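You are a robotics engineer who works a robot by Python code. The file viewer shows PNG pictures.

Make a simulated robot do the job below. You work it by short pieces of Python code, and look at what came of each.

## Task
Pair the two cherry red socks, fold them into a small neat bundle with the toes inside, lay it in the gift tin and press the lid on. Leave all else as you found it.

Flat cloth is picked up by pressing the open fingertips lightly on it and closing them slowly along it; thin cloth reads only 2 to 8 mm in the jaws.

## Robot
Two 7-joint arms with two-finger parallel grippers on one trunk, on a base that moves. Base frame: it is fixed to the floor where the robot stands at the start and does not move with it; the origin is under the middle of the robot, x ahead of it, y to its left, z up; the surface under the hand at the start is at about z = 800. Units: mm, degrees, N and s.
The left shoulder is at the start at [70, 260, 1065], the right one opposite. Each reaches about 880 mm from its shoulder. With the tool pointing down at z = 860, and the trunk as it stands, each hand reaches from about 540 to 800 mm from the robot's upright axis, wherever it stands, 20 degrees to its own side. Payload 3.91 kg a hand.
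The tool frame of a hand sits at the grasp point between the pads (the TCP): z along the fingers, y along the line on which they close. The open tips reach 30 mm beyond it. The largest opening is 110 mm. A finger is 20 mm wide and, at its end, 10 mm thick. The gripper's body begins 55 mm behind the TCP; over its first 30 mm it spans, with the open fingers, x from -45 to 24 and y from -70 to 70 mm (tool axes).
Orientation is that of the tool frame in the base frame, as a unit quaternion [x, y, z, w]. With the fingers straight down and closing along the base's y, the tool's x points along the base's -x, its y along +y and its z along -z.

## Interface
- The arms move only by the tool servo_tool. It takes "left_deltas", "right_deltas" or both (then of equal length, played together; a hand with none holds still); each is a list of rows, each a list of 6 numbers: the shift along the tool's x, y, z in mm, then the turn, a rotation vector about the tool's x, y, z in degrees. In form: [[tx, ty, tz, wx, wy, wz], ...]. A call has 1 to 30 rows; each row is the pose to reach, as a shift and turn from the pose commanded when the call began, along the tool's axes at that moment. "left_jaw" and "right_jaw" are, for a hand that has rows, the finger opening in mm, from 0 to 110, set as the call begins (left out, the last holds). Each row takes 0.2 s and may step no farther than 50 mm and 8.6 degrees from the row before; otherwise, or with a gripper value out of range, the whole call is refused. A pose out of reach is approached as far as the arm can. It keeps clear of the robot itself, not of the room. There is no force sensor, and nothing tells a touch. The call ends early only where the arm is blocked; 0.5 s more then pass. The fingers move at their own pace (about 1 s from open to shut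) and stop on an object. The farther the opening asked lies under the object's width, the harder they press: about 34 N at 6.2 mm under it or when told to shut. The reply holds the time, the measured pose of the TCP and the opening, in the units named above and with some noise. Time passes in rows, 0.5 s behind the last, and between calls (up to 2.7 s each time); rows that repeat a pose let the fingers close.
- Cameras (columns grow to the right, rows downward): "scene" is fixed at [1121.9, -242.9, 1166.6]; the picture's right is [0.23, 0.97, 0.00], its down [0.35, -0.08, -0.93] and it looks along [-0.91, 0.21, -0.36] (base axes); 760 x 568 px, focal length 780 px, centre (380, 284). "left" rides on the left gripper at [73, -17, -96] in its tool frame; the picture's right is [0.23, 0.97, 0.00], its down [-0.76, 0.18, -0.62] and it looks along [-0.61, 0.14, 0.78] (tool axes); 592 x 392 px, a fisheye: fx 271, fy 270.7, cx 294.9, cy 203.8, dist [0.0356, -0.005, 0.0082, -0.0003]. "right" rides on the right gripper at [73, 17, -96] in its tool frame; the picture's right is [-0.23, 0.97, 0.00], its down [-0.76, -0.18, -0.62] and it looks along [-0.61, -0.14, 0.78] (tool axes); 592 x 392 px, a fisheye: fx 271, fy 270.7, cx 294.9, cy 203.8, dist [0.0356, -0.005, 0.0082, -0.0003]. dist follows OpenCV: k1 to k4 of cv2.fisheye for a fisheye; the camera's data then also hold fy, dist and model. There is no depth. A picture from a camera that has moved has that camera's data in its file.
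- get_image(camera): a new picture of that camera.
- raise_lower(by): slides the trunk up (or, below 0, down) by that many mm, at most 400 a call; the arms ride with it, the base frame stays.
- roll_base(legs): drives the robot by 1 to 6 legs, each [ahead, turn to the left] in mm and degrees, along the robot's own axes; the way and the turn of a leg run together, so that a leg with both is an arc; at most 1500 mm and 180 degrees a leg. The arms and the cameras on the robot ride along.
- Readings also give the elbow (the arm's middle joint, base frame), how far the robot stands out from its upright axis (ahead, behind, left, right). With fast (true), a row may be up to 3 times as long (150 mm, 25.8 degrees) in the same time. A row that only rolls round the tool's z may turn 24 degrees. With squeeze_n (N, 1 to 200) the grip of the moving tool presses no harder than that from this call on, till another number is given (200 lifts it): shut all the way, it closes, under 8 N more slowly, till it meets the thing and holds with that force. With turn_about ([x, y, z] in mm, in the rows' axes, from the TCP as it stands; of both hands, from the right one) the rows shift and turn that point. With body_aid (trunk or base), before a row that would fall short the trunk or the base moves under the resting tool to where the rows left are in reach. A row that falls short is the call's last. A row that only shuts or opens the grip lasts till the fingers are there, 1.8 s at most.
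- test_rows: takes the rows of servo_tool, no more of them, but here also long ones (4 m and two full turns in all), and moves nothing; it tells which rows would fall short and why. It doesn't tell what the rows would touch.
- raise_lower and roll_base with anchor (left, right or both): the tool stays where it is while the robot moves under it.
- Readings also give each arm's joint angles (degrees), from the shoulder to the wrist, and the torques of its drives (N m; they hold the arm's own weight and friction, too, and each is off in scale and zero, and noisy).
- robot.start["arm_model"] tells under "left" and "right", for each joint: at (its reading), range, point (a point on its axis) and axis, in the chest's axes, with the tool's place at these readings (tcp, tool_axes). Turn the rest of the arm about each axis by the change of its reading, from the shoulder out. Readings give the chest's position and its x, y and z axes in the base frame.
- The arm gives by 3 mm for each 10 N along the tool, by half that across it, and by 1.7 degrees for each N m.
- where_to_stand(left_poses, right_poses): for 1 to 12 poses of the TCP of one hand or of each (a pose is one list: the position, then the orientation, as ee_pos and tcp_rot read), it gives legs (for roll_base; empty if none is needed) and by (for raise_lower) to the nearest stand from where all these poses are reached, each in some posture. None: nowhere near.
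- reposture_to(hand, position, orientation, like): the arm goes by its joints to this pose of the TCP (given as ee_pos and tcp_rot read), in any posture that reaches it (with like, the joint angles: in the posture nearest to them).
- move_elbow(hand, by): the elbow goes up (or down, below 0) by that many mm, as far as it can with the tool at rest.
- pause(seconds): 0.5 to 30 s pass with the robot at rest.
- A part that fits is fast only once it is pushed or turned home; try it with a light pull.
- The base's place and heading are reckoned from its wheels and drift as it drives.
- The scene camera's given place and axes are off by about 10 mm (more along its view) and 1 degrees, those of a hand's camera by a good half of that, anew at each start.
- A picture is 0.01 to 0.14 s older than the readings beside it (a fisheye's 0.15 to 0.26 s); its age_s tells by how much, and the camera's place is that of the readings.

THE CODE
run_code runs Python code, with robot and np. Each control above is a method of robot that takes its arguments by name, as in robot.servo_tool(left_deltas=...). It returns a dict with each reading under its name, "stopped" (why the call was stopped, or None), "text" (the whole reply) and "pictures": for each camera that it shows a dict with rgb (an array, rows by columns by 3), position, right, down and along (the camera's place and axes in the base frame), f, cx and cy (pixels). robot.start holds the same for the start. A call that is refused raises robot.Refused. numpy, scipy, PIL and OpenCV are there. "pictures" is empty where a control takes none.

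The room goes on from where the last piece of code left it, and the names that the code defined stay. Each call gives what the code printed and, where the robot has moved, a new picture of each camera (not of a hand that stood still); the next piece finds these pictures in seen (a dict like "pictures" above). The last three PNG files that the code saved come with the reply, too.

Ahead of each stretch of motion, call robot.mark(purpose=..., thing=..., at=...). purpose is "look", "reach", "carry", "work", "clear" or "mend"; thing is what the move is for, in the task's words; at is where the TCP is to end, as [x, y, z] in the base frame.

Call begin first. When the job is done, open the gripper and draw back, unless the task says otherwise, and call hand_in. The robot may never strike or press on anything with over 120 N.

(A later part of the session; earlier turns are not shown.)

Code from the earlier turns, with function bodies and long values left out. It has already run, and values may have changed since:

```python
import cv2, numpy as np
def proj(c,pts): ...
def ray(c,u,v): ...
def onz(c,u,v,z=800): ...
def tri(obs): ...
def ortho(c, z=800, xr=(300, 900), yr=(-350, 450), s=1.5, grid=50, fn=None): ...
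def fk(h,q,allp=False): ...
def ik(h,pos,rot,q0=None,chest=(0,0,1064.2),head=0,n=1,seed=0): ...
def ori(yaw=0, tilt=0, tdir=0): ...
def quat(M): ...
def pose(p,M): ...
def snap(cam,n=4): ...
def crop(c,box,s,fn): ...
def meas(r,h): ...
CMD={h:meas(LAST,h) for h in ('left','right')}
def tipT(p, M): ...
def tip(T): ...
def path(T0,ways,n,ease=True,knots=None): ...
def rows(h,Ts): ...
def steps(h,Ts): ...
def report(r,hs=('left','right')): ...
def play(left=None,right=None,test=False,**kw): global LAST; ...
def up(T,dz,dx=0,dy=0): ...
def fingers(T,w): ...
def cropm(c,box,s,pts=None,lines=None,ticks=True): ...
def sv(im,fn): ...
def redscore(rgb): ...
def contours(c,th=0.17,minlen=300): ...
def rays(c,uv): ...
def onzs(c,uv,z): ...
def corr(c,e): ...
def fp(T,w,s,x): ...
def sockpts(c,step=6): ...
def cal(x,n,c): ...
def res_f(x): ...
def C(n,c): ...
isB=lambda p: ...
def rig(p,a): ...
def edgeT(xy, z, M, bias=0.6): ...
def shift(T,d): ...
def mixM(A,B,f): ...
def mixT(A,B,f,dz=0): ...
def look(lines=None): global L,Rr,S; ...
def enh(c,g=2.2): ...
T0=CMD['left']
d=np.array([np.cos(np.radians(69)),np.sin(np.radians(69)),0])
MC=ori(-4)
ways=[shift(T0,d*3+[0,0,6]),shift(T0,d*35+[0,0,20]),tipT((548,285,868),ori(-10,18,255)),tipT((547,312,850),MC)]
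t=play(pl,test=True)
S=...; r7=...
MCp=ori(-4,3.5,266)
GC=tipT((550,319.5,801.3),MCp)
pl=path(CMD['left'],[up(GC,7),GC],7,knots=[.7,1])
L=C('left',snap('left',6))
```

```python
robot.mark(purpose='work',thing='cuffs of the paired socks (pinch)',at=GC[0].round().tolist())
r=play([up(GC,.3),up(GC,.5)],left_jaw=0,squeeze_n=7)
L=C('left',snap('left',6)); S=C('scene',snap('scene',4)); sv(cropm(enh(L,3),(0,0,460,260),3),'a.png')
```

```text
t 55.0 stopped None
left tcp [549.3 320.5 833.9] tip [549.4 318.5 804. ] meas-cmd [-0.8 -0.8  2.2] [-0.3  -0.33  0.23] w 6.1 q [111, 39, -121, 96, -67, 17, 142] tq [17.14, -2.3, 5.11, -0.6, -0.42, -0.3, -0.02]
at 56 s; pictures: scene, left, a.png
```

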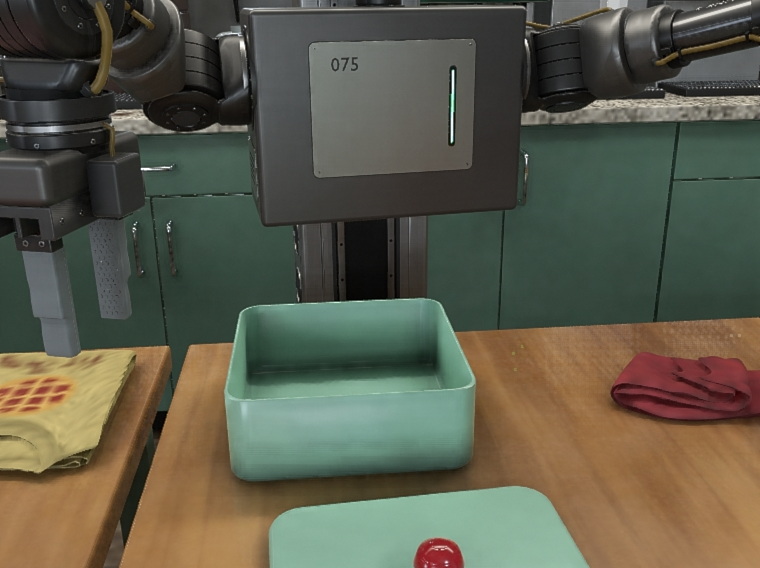

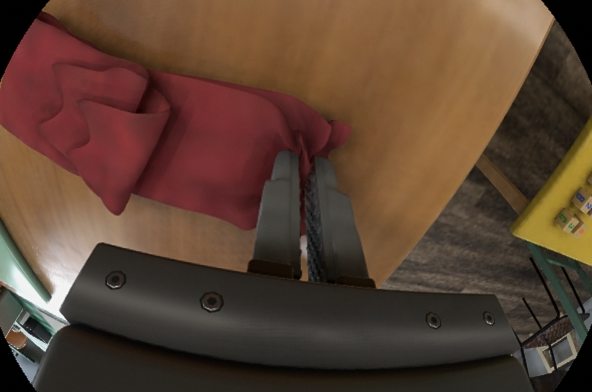

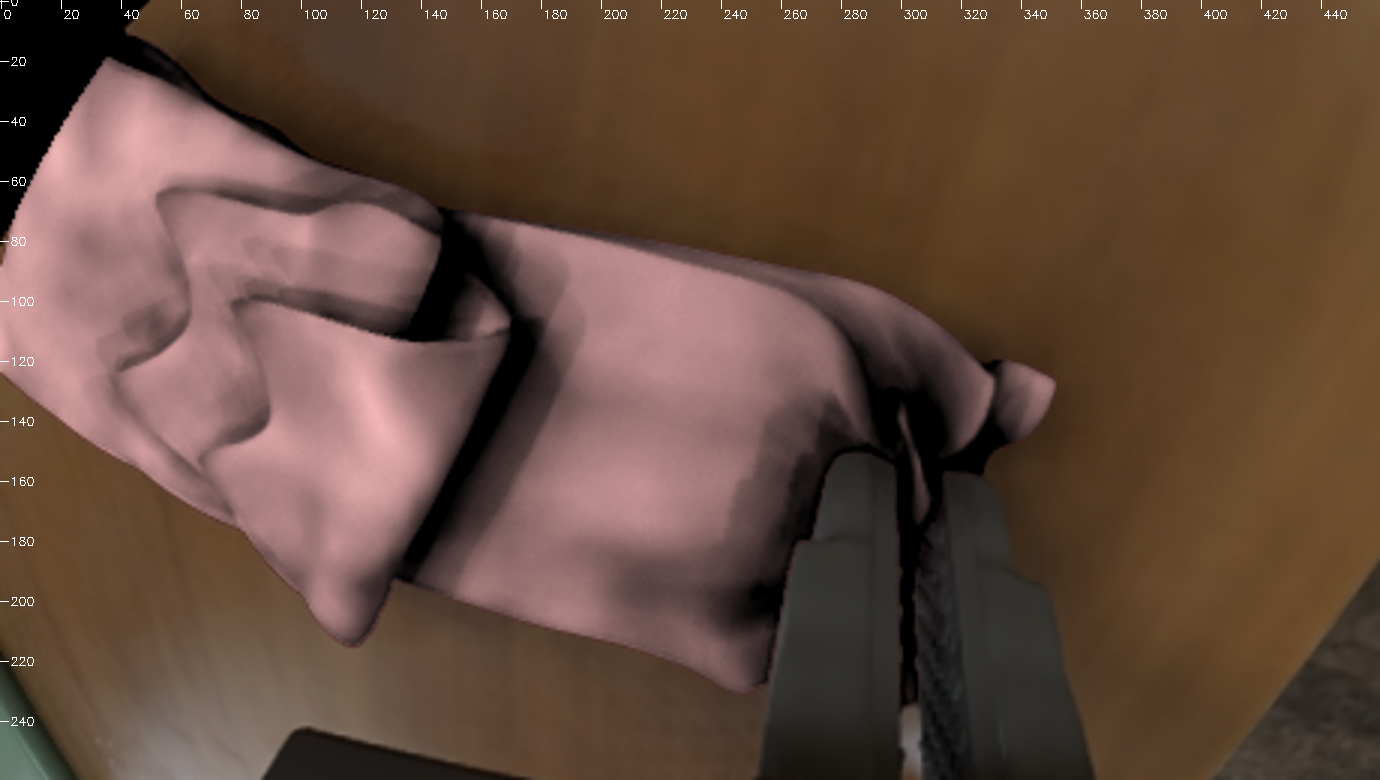

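```python
print([onz(L,u,v,z).round() for u,v,z in ((168,110,818),(118,213,822),(52,64,823),(38,124,823))])
ways=[tipT((548,305,845),ori(-5,6,86)),tipT((544,262,873),ori(-10,18,80)),tipT((535,215,866),ori(-18,32,72)),tipT((526,189,841),ori(-23,40,67))]
pl=path(CMD['left'],ways,19)
t=play(pl,test=True)
if 'every row' in t['text']:
    robot.mark(purpose='work',thing='fold the cuffs over the toes',at=ways[-1][0].round().tolist())
    r=play(pl,squeeze_n=15)
    L=C('left',snap('left',6)); S=C('scene',snap('scene',4))
    sv(cropm(enh(L,3),(140,0,520,260),3),'a.png'); sv(cropm(enh(S,3),(540,290,760,460),5),'b.png')
```

```text
[array([520., 253., 818.]), array([586., 212., 822.]), array([497., 190., 823.]), array([530., 166., 823.])]
left steps (np.float64(15.9), np.float64(3.4))
every row is in reach
t 62.0 stopped None
left tcp [518.7 172.  863.5] tip [526.2 189.8 840.5] meas-cmd [ 0.2  0.8 -0.5] [-0.06 -0.17  0.22] w 5.3 q [120, -9, -134, 104, -78, 12, 166] tq [19.86, 2.68, 4.11, -2.2, -1.42, -0.17, 0.03]
at 62 s; pictures: scene, left, a.png, b.png
```

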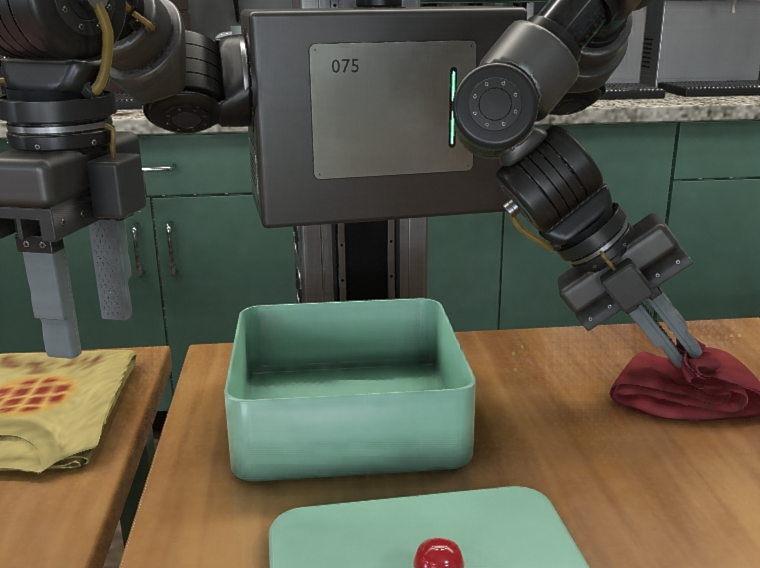

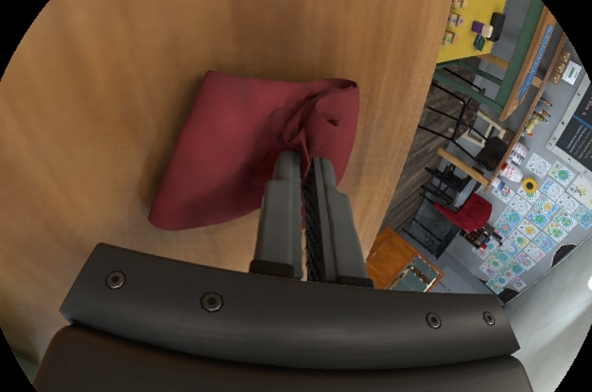

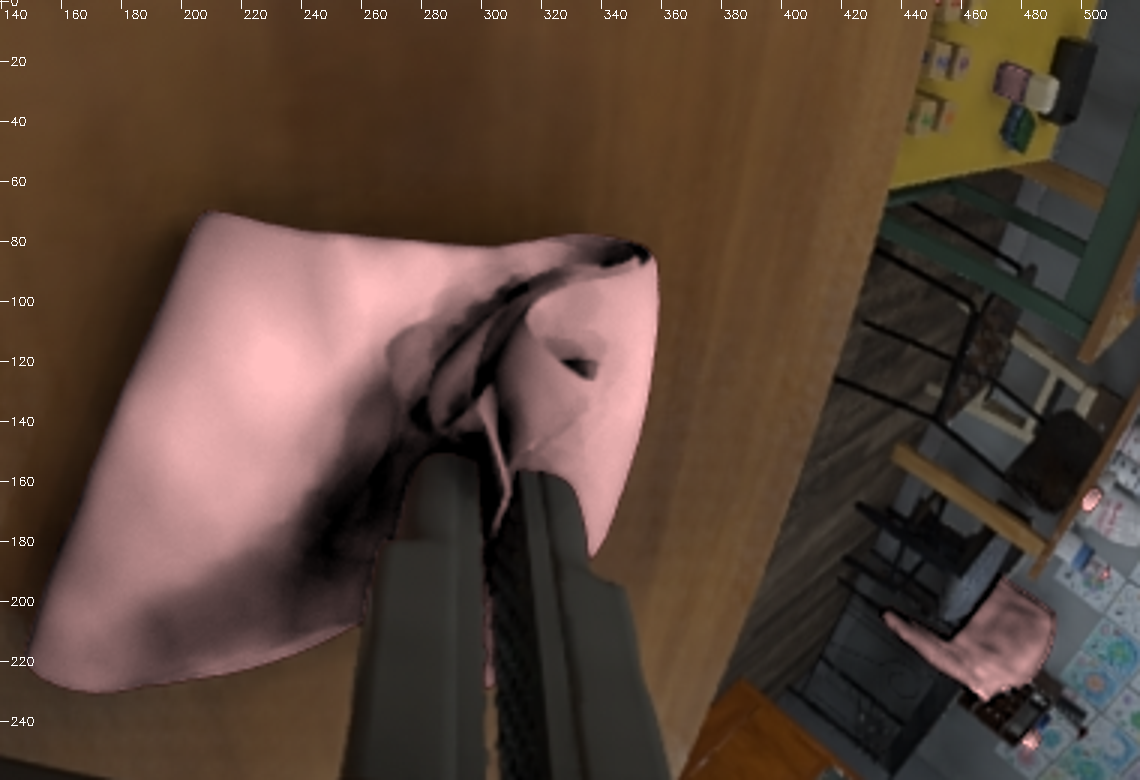

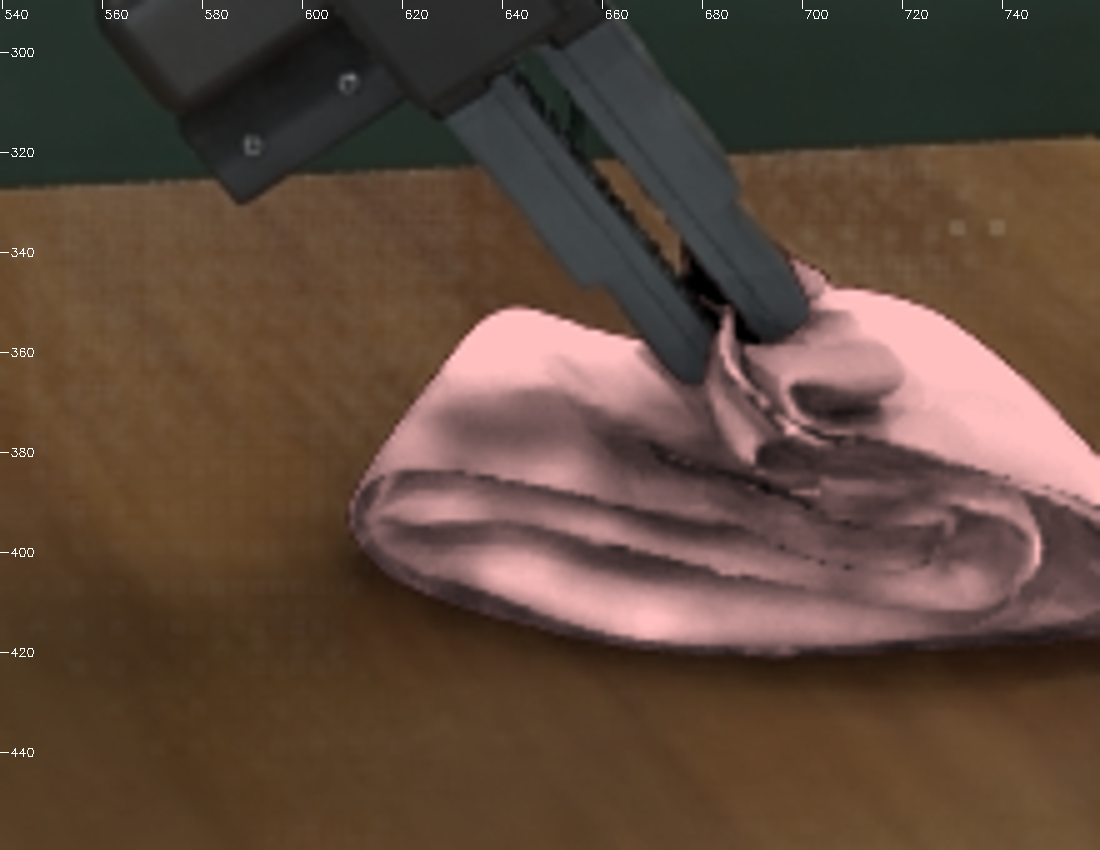

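```python
for nm,u,v,z in (('fold2 inner',357,84,822),('fold2 mid',352,145,828),('fold1 inner',208,70,815),('fold1 outer',150,220,812)): print(nm,onz(L,u,v,z).round())
print(tri([(S,609,392),(L,150,220)]),tri([(S,641,351),(L,208,71)]))
print('toe tip outer',onz(S,670,379,823).round(),'fold2 outer top',onz(S,759,390,822).round(),'apex outer',onz(S,748,398,815).round())
ortho(enh(L,3),z=820,xr=(440,620),yr=(70,300),s=4,grid=25,fn='a.png')
```

```text
fold2 inner [503. 247. 822.]
fold2 mid [543. 239. 828.]
fold1 inner [466. 166. 815.]
fold1 outer [523. 112. 812.]
(array([523.97781348, 110.71917268, 810.05989733]), [0.7429941277405022, 0.7429941277404649]) (array([467.47799829, 169.61153547, 818.40639992]), [5.074602263406876, 5.074602263407029])
toe tip outer [536. 165. 823.] fold2 outer top [573. 232. 822.] apex outer [573. 222. 815.]
at 62 s; pictures: a.png
```

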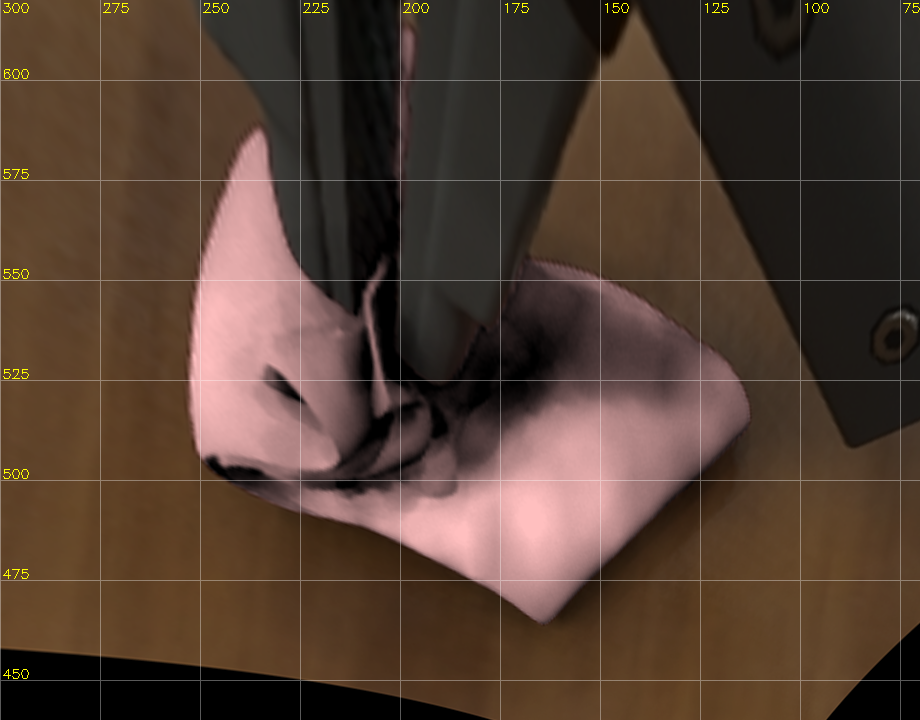

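```python
T=tipT((520,174,836),ori(-24,40,66))
robot.mark(purpose='work',thing='fold the cuffs over the toes',at=T[0].round().tolist())
r=play(path(CMD['left'],[T],4))
L=C('left',snap('left',6)); S=C('scene',snap('scene',4))
ortho(enh(L,3),z=820,xr=(440,620),yr=(70,300),s=4,grid=25,fn='a.png'); sv(cropm(enh(S,3),(540,290,760,460),5),'b.png')
```

```text
t 63.1 stopped None
left tcp [512.7 156.  857.7] tip [520.6 173.6 834.7] meas-cmd [ 0.5 -0.4 -1.3] [ 0.02 -0.16  0.11] w 5.3 q [119, -11, -133, 104, -78, 12, 167] tq [19.43, 3.01, 4.11, -1.93, -1.38, -0.06, 0.03]
at 63 s; pictures: scene, left, a.png, b.png
```

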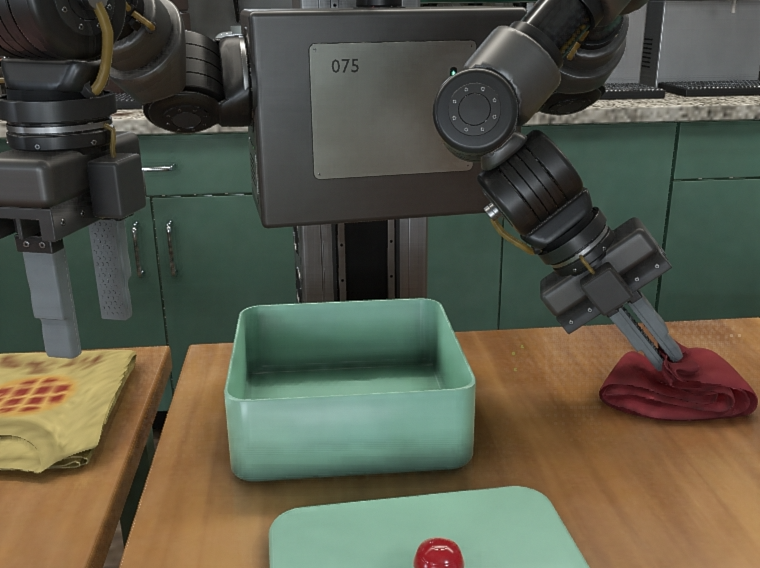

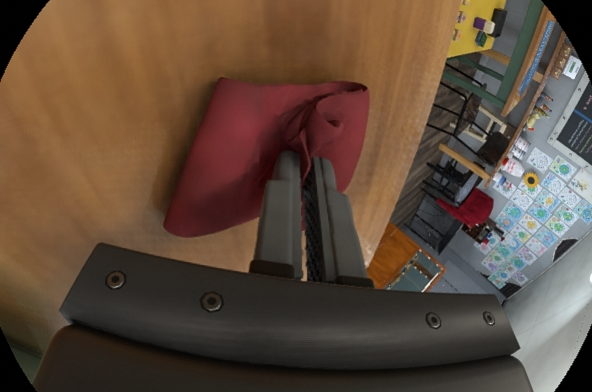

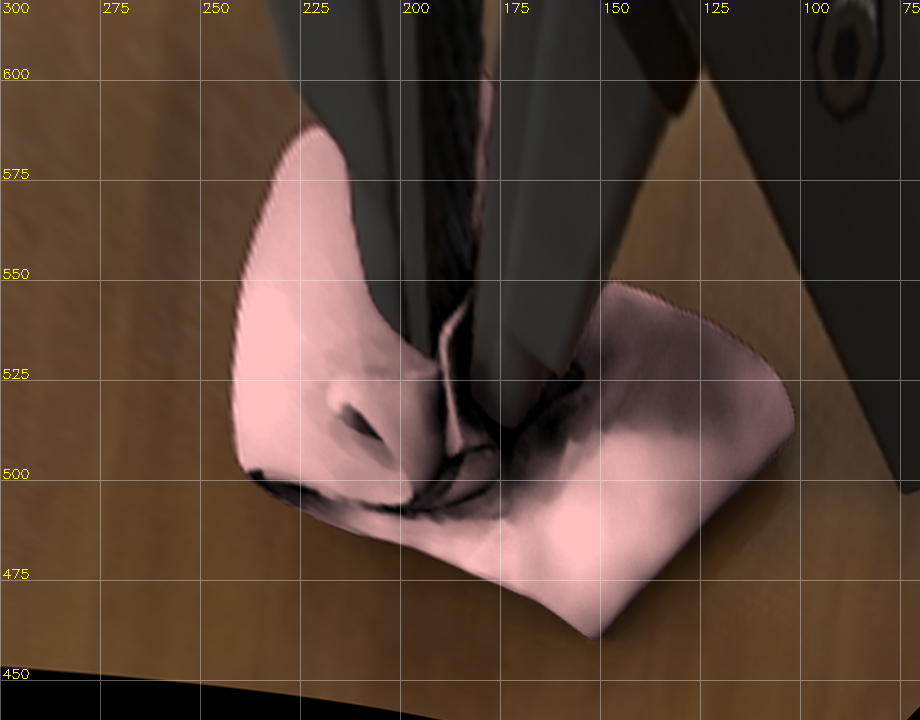

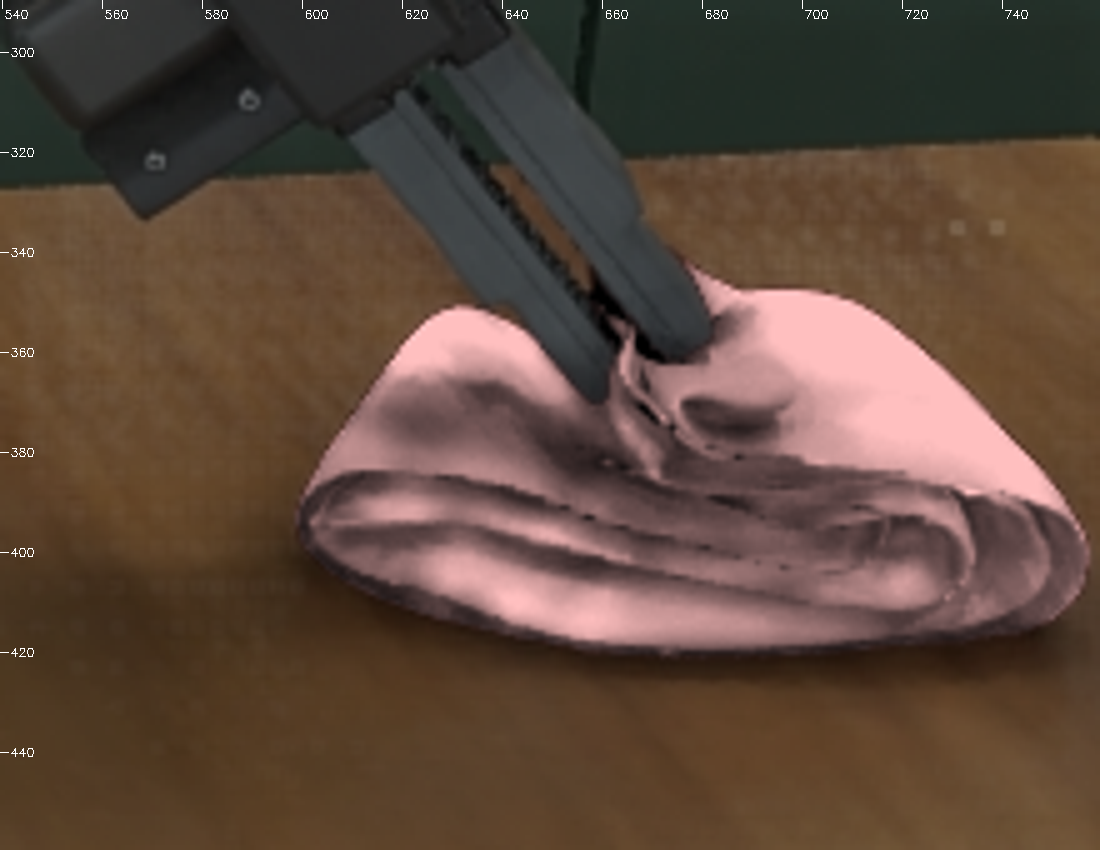

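```python
T0=CMD['left']; yv=T0[1][:,1]; print(yv)
robot.mark(purpose='clear',thing='cuffs of the sock bundle',at=shift(T0,yv*16)[0].round().tolist())
r=play([shift(T0,yv*16*k) for k in (.5,1)],left_jaw=38)
L=C('left',snap('left',6)); S=C('scene',snap('scene',4))
sv(cropm(enh(L,3),(140,40,420,260),4),'a.png'); sv(cropm(enh(S,3),(540,290,760,460),5),'b.png')
```

```text
[0.31157835 0.69981642 0.64278761]
t 64.3 stopped None
left tcp [515.6 167.7 866.8] tip [523.5 185.3 843.8] meas-cmd [-1.5  0.1 -2.5] [ 0.02 -0.16  0.11] w 38.3 q [120, -9, -133, 105, -79, 12, 166] tq [20.14, 3.47, 4.1, -1.71, -1.39, -0.11, 0.04]
at 64 s; pictures: scene, left, a.png, b.png
```

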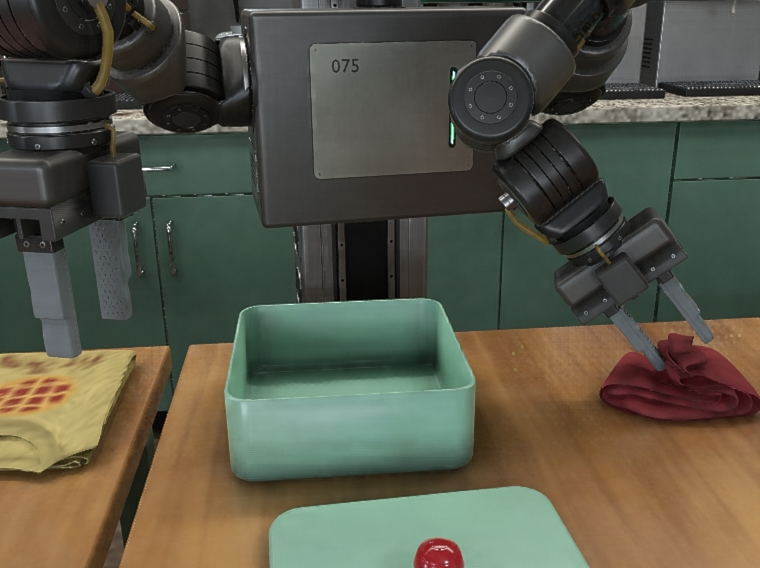

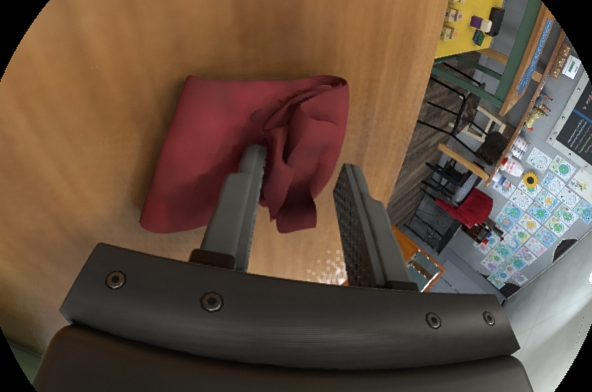

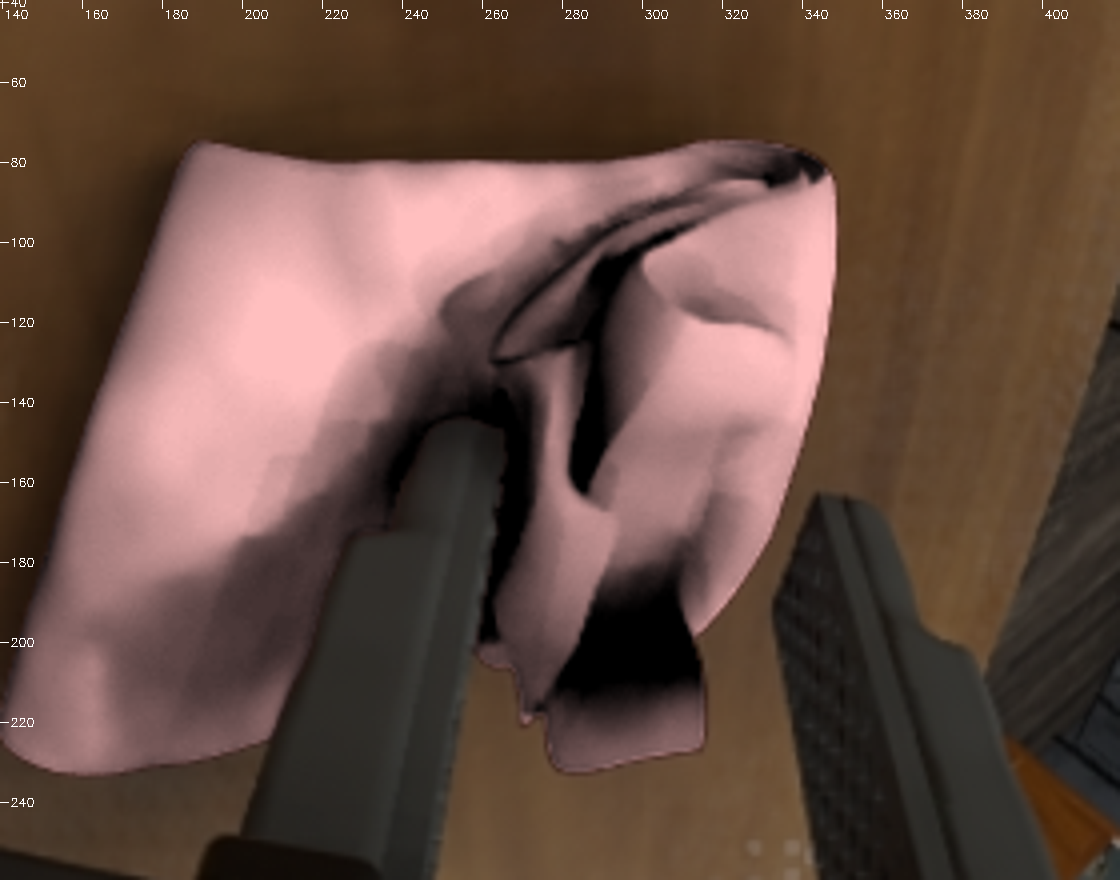

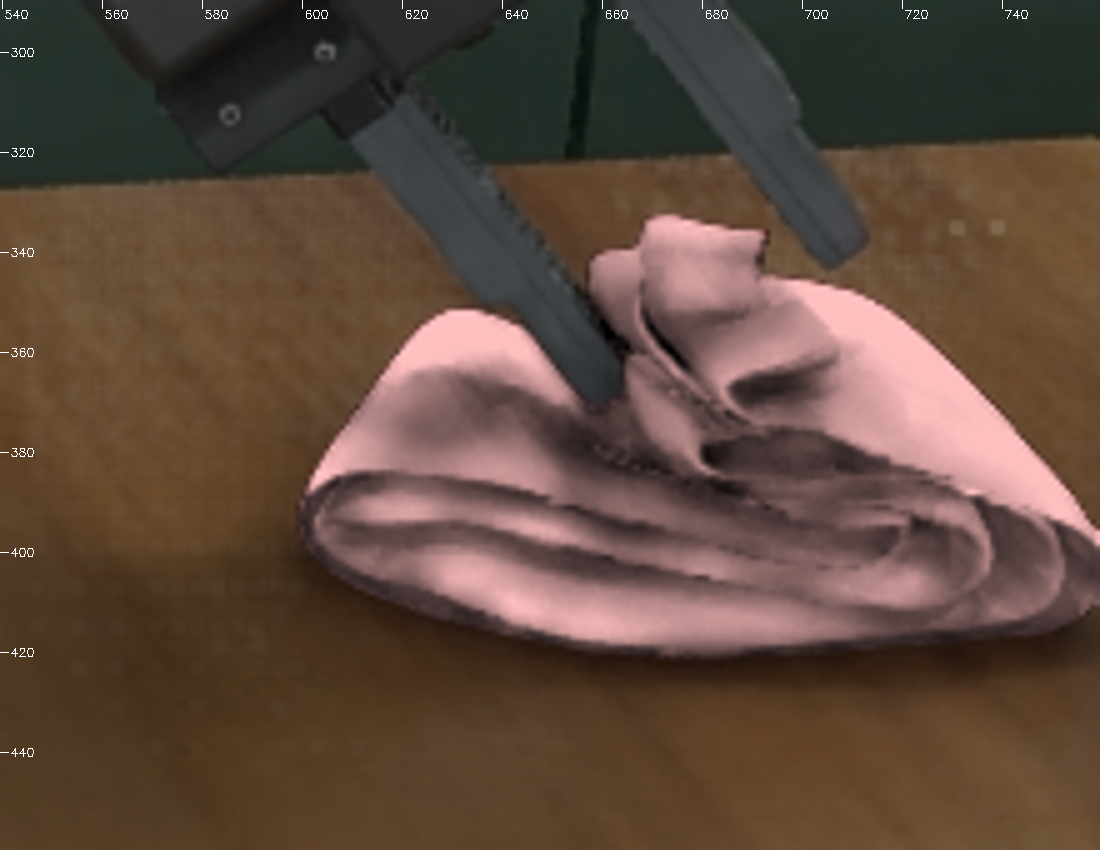

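```python
for a,b in (((692,336),(315,226)),((670,333),(279,231)),((706,359),(315,226)),((706,359),(312,163)),((706,359),(335,123)),((692,336),(335,123)),((692,336),(293,168)),((659,341),(262,129)),((659,341),(293,168)),((680,384),(270,219)),((670,333),(293,168)),((670,333),(300,104))):
    p,e=tri([(S,*a),(L,*b)]); print(a,b,p.round(),np.round(e[0],1))
S=C('scene',snap('scene',12)); L=C('left',snap('left',12))
sv(cropm(enh(S,2),(630,320,760,425),10),'a.png'); sv(cropm(enh(L,2.5),(230,70,360,240),7),'b.png')
```

```text
(692, 336) (315, 226) [540. 178. 866.] 1.6
(670, 333) (279, 231) [528. 161. 865.] 3.8
(706, 359) (315, 226) [560. 183. 854.] 1.5
(706, 359) (312, 163) [533. 201. 837.] 1.6
(706, 359) (335, 123) [516. 218. 831.] 3.5
(692, 336) (335, 123) [501. 207. 847.] 0.2
(692, 336) (293, 168) [518. 188. 851.] 8.9
(659, 341) (262, 129) [492. 175. 840.] 2.9
(659, 341) (293, 168) [505. 173. 850.] 4.3
(680, 384) (270, 219) [558. 163. 831.] 3.7
(670, 333) (293, 168) [506. 178. 854.] 2.0
(670, 333) (300, 104) [485. 192. 844.] 1.9
at 64 s; pictures: a.png, b.png
```

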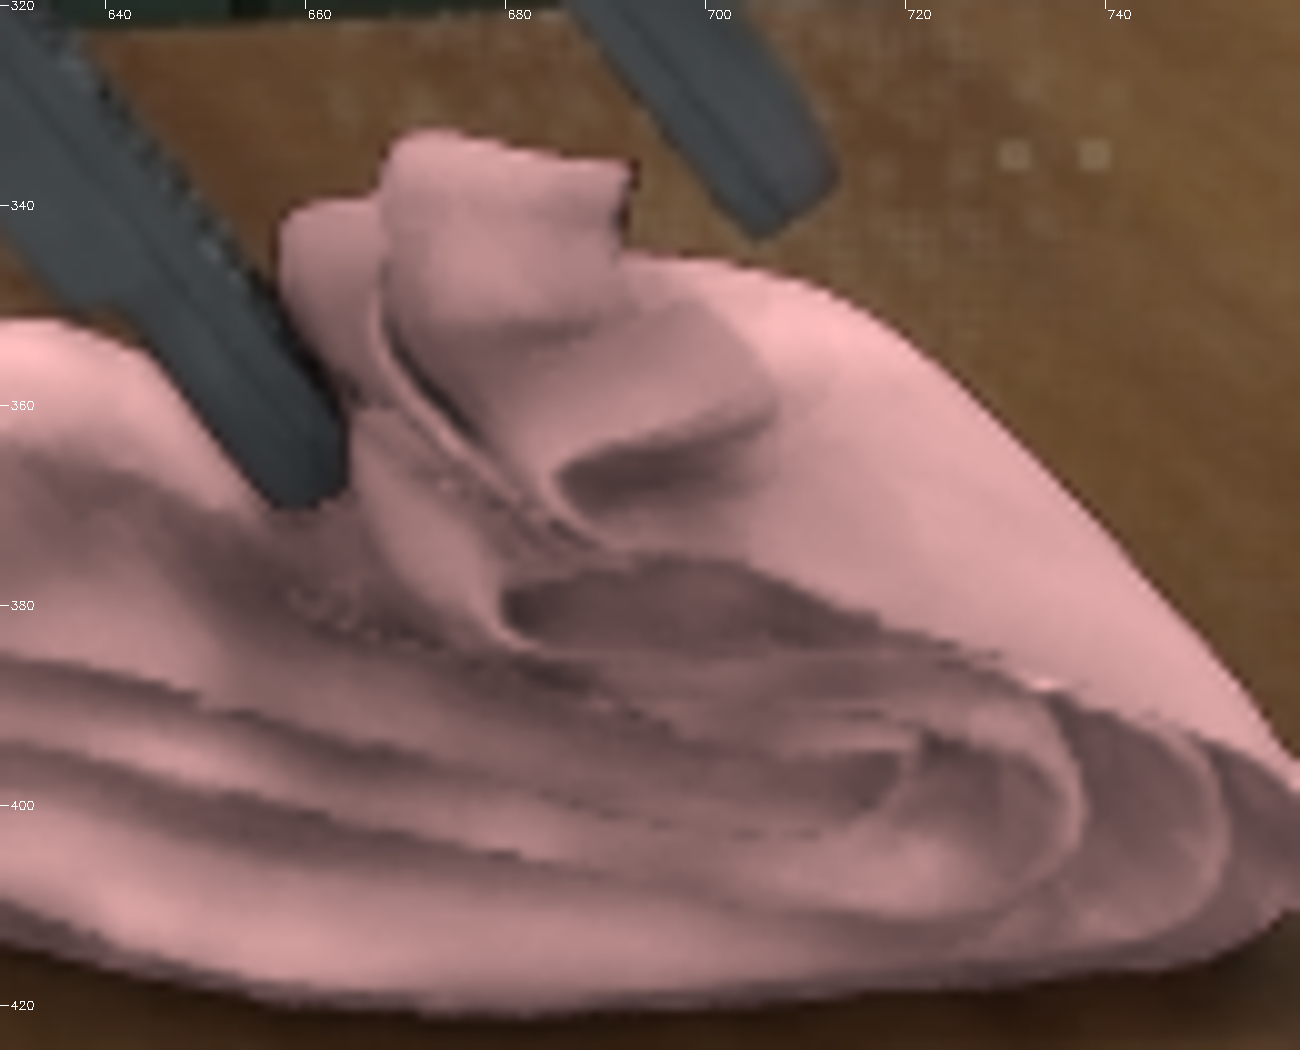

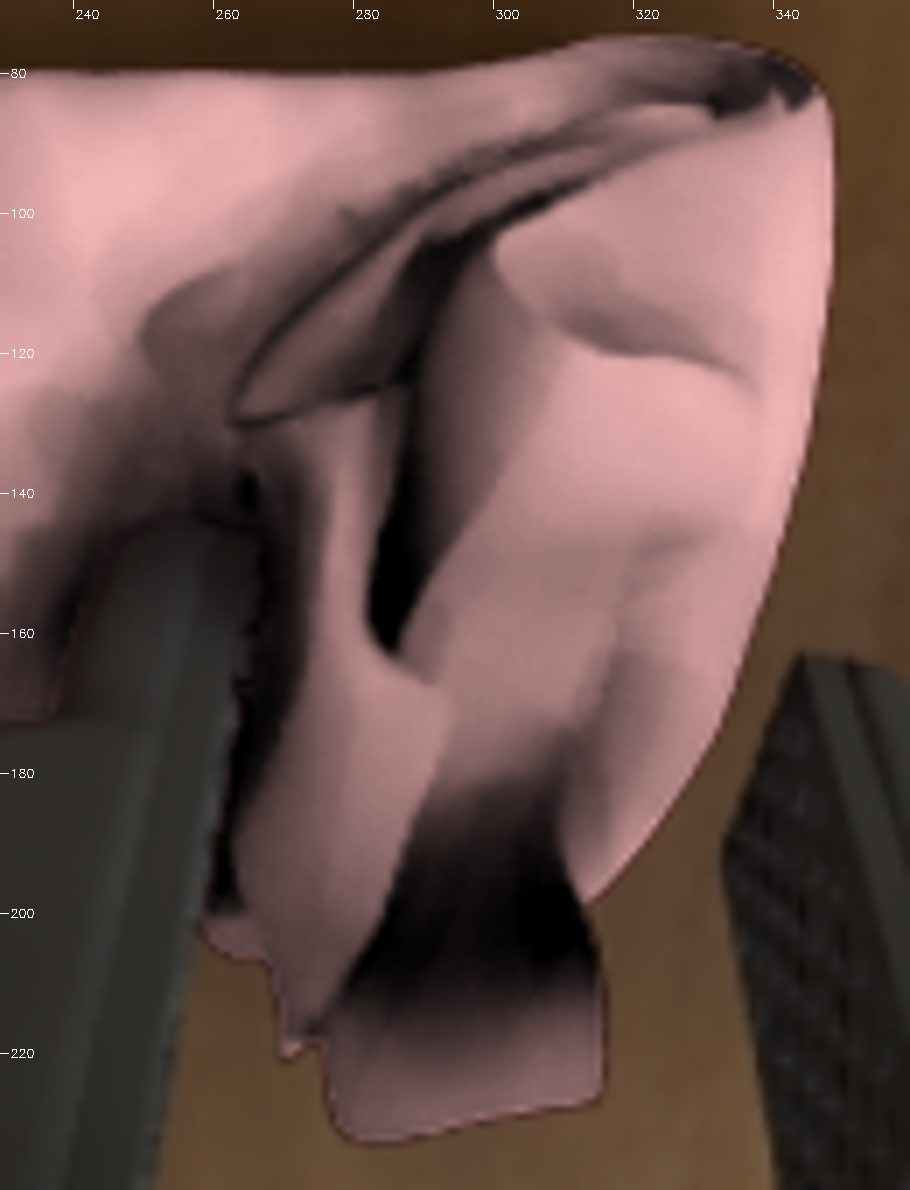

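```python
MW=ori(-24,5,246)
T=tipT((522,184,836.5),MW)
ways=[tipT((523,185,856),ori(-24,30,66)),tipT((522.5,185,850),ori(-24,10,66)),T]
pl=path(CMD['left'],ways,11,knots=[.25,.65,1])
t=play(pl,test=True)
robot.mark(purpose='reach',thing='turned-back cuff edge of the sock bundle',at=T[0].round().tolist())
r=play(pl,left_jaw=80)
S=C('scene',snap('scene',8)); L=C('left',snap('left',8))
sv(cropm(enh(S,2),(580,300,760,430),7),'a.png'); sv(cropm(enh(L,2.5),(160,50,440,260),5),'b.png')
```

```text
left steps (np.float64(5.8), np.float64(6.1))
every row is in reach
t 67.1 stopped None
left tcp [522.5 186.6 863.8] tip [521.4 184.2 833.9] meas-cmd [-0.6  0.2 -2.6] [-0.04  0.    0.08] w 79.9 q [116, 24, -122, 104, -60, 22, 144] tq [20.66, -1.57, 7.74, -1.55, 0.26, 0.17, 0.0]
at 67 s; pictures: scene, left, a.png, b.png
```

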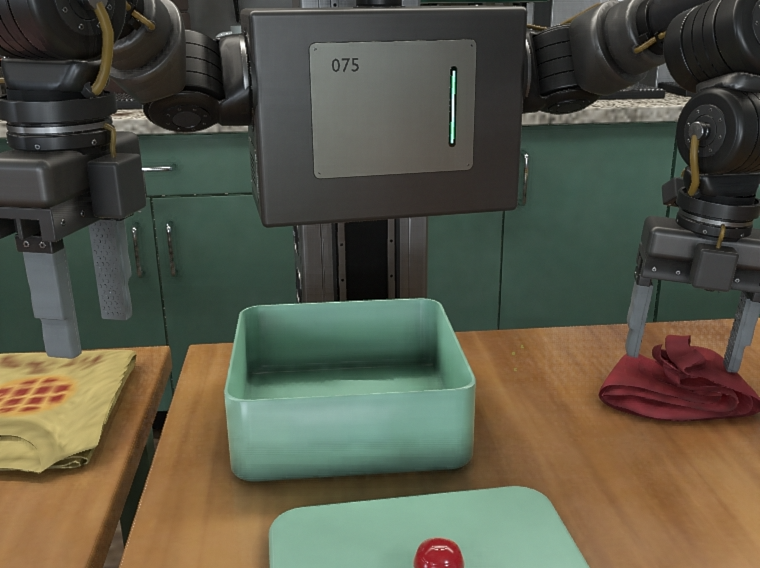

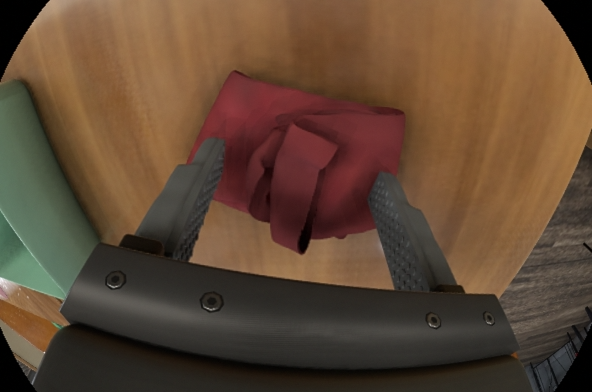

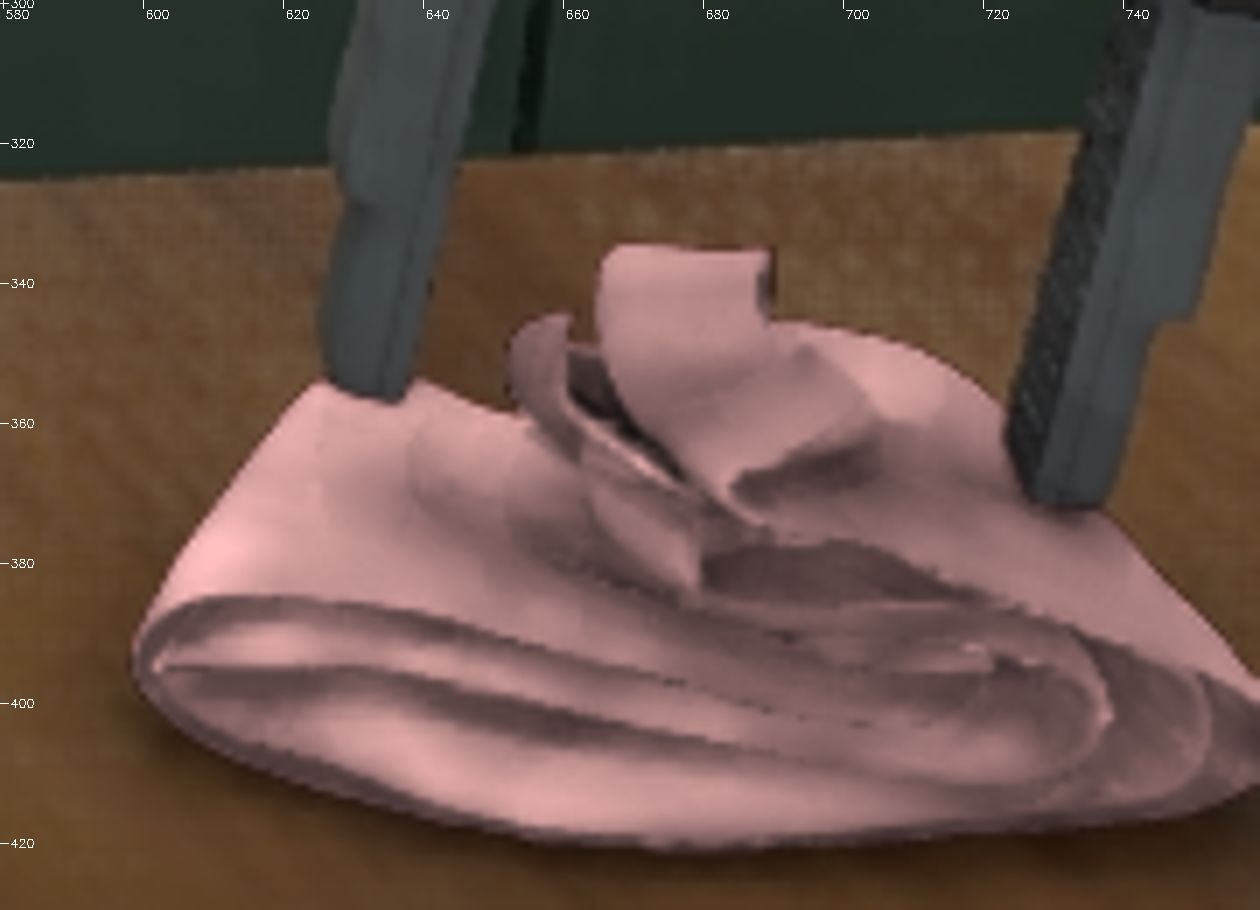

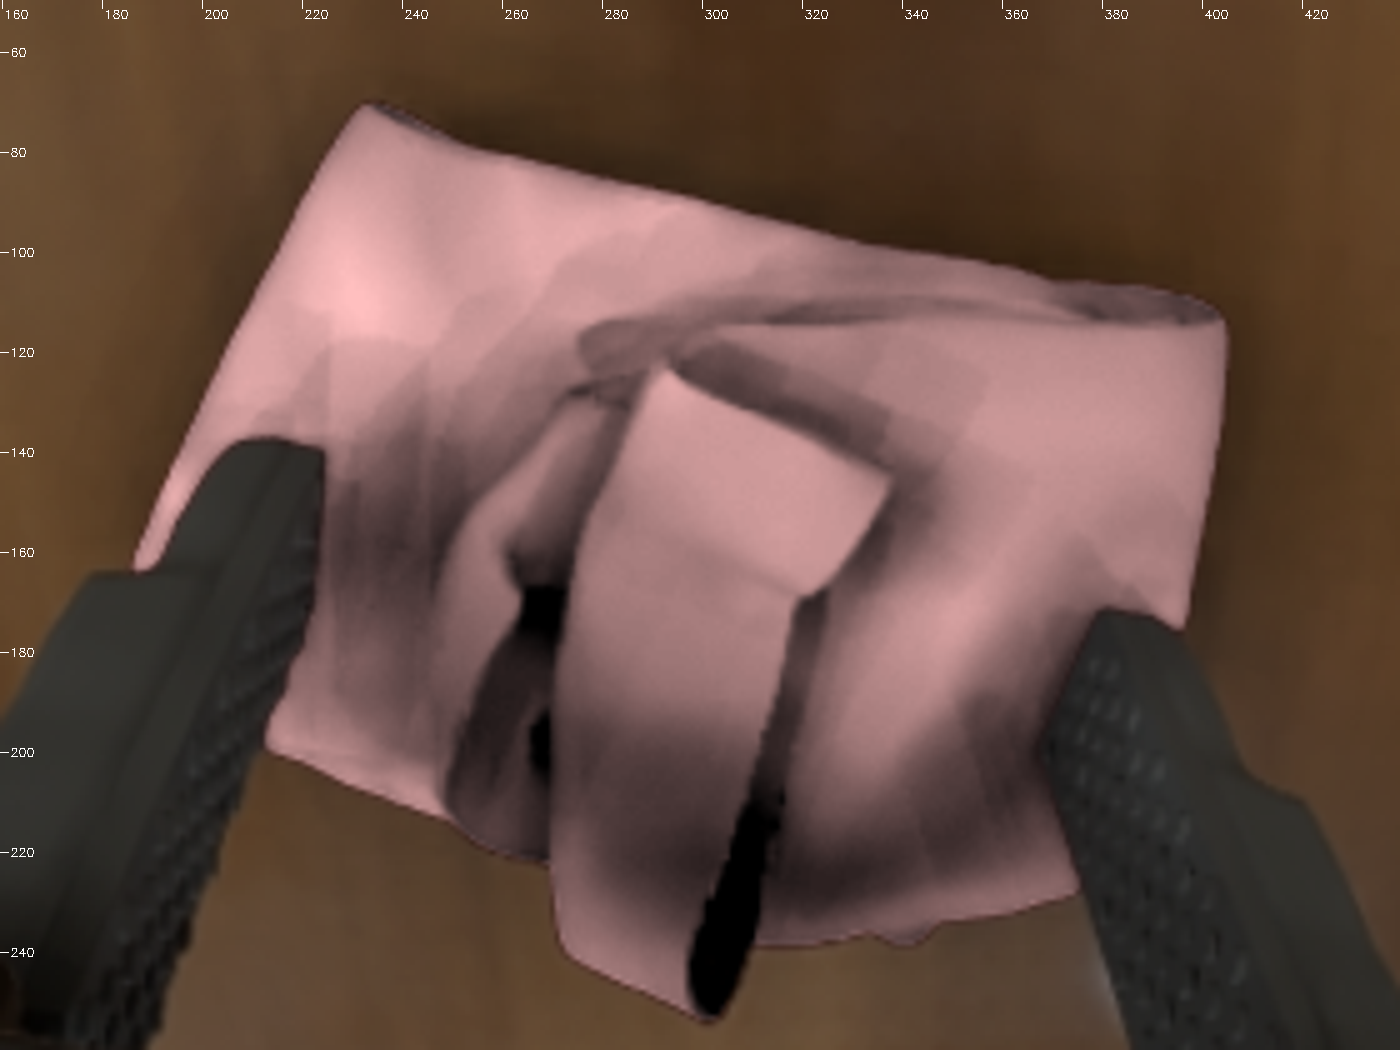

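```python
T0=CMD['left']; d=np.array([np.cos(np.radians(246)),np.sin(np.radians(246)),0])
ways=[shift(T0,d*25+[0,0,-1.5]),shift(T0,d*50+[0,0,-3]),shift(T0,d*72+[0,0,-6])]
robot.mark(purpose='work',thing='stroke the cuffs flat over the toes',at=ways[-1][0].round().tolist())
r=play(path(T0,ways,12))
S=C('scene',snap('scene',8)); L=C('left',snap('left',8))
sv(cropm(enh(S,2),(540,300,760,430),6),'a.png'); sv(cropm(enh(L,2.5),(220,50,500,260),5),'b.png')
```

```text
t 69.9 stopped None
left tcp [494.6 119.9 858. ] tip [493.5 117.5 828.1] meas-cmd [ 0.8 -0.7 -2.4] [-0.04  0.    0.08] w 79.9 q [115, 18, -118, 108, -60, 19, 155] tq [20.35, -0.25, 7.43, -1.62, 0.33, 0.08, 0.08]
at 70 s; pictures: scene, left, a.png, b.png
```

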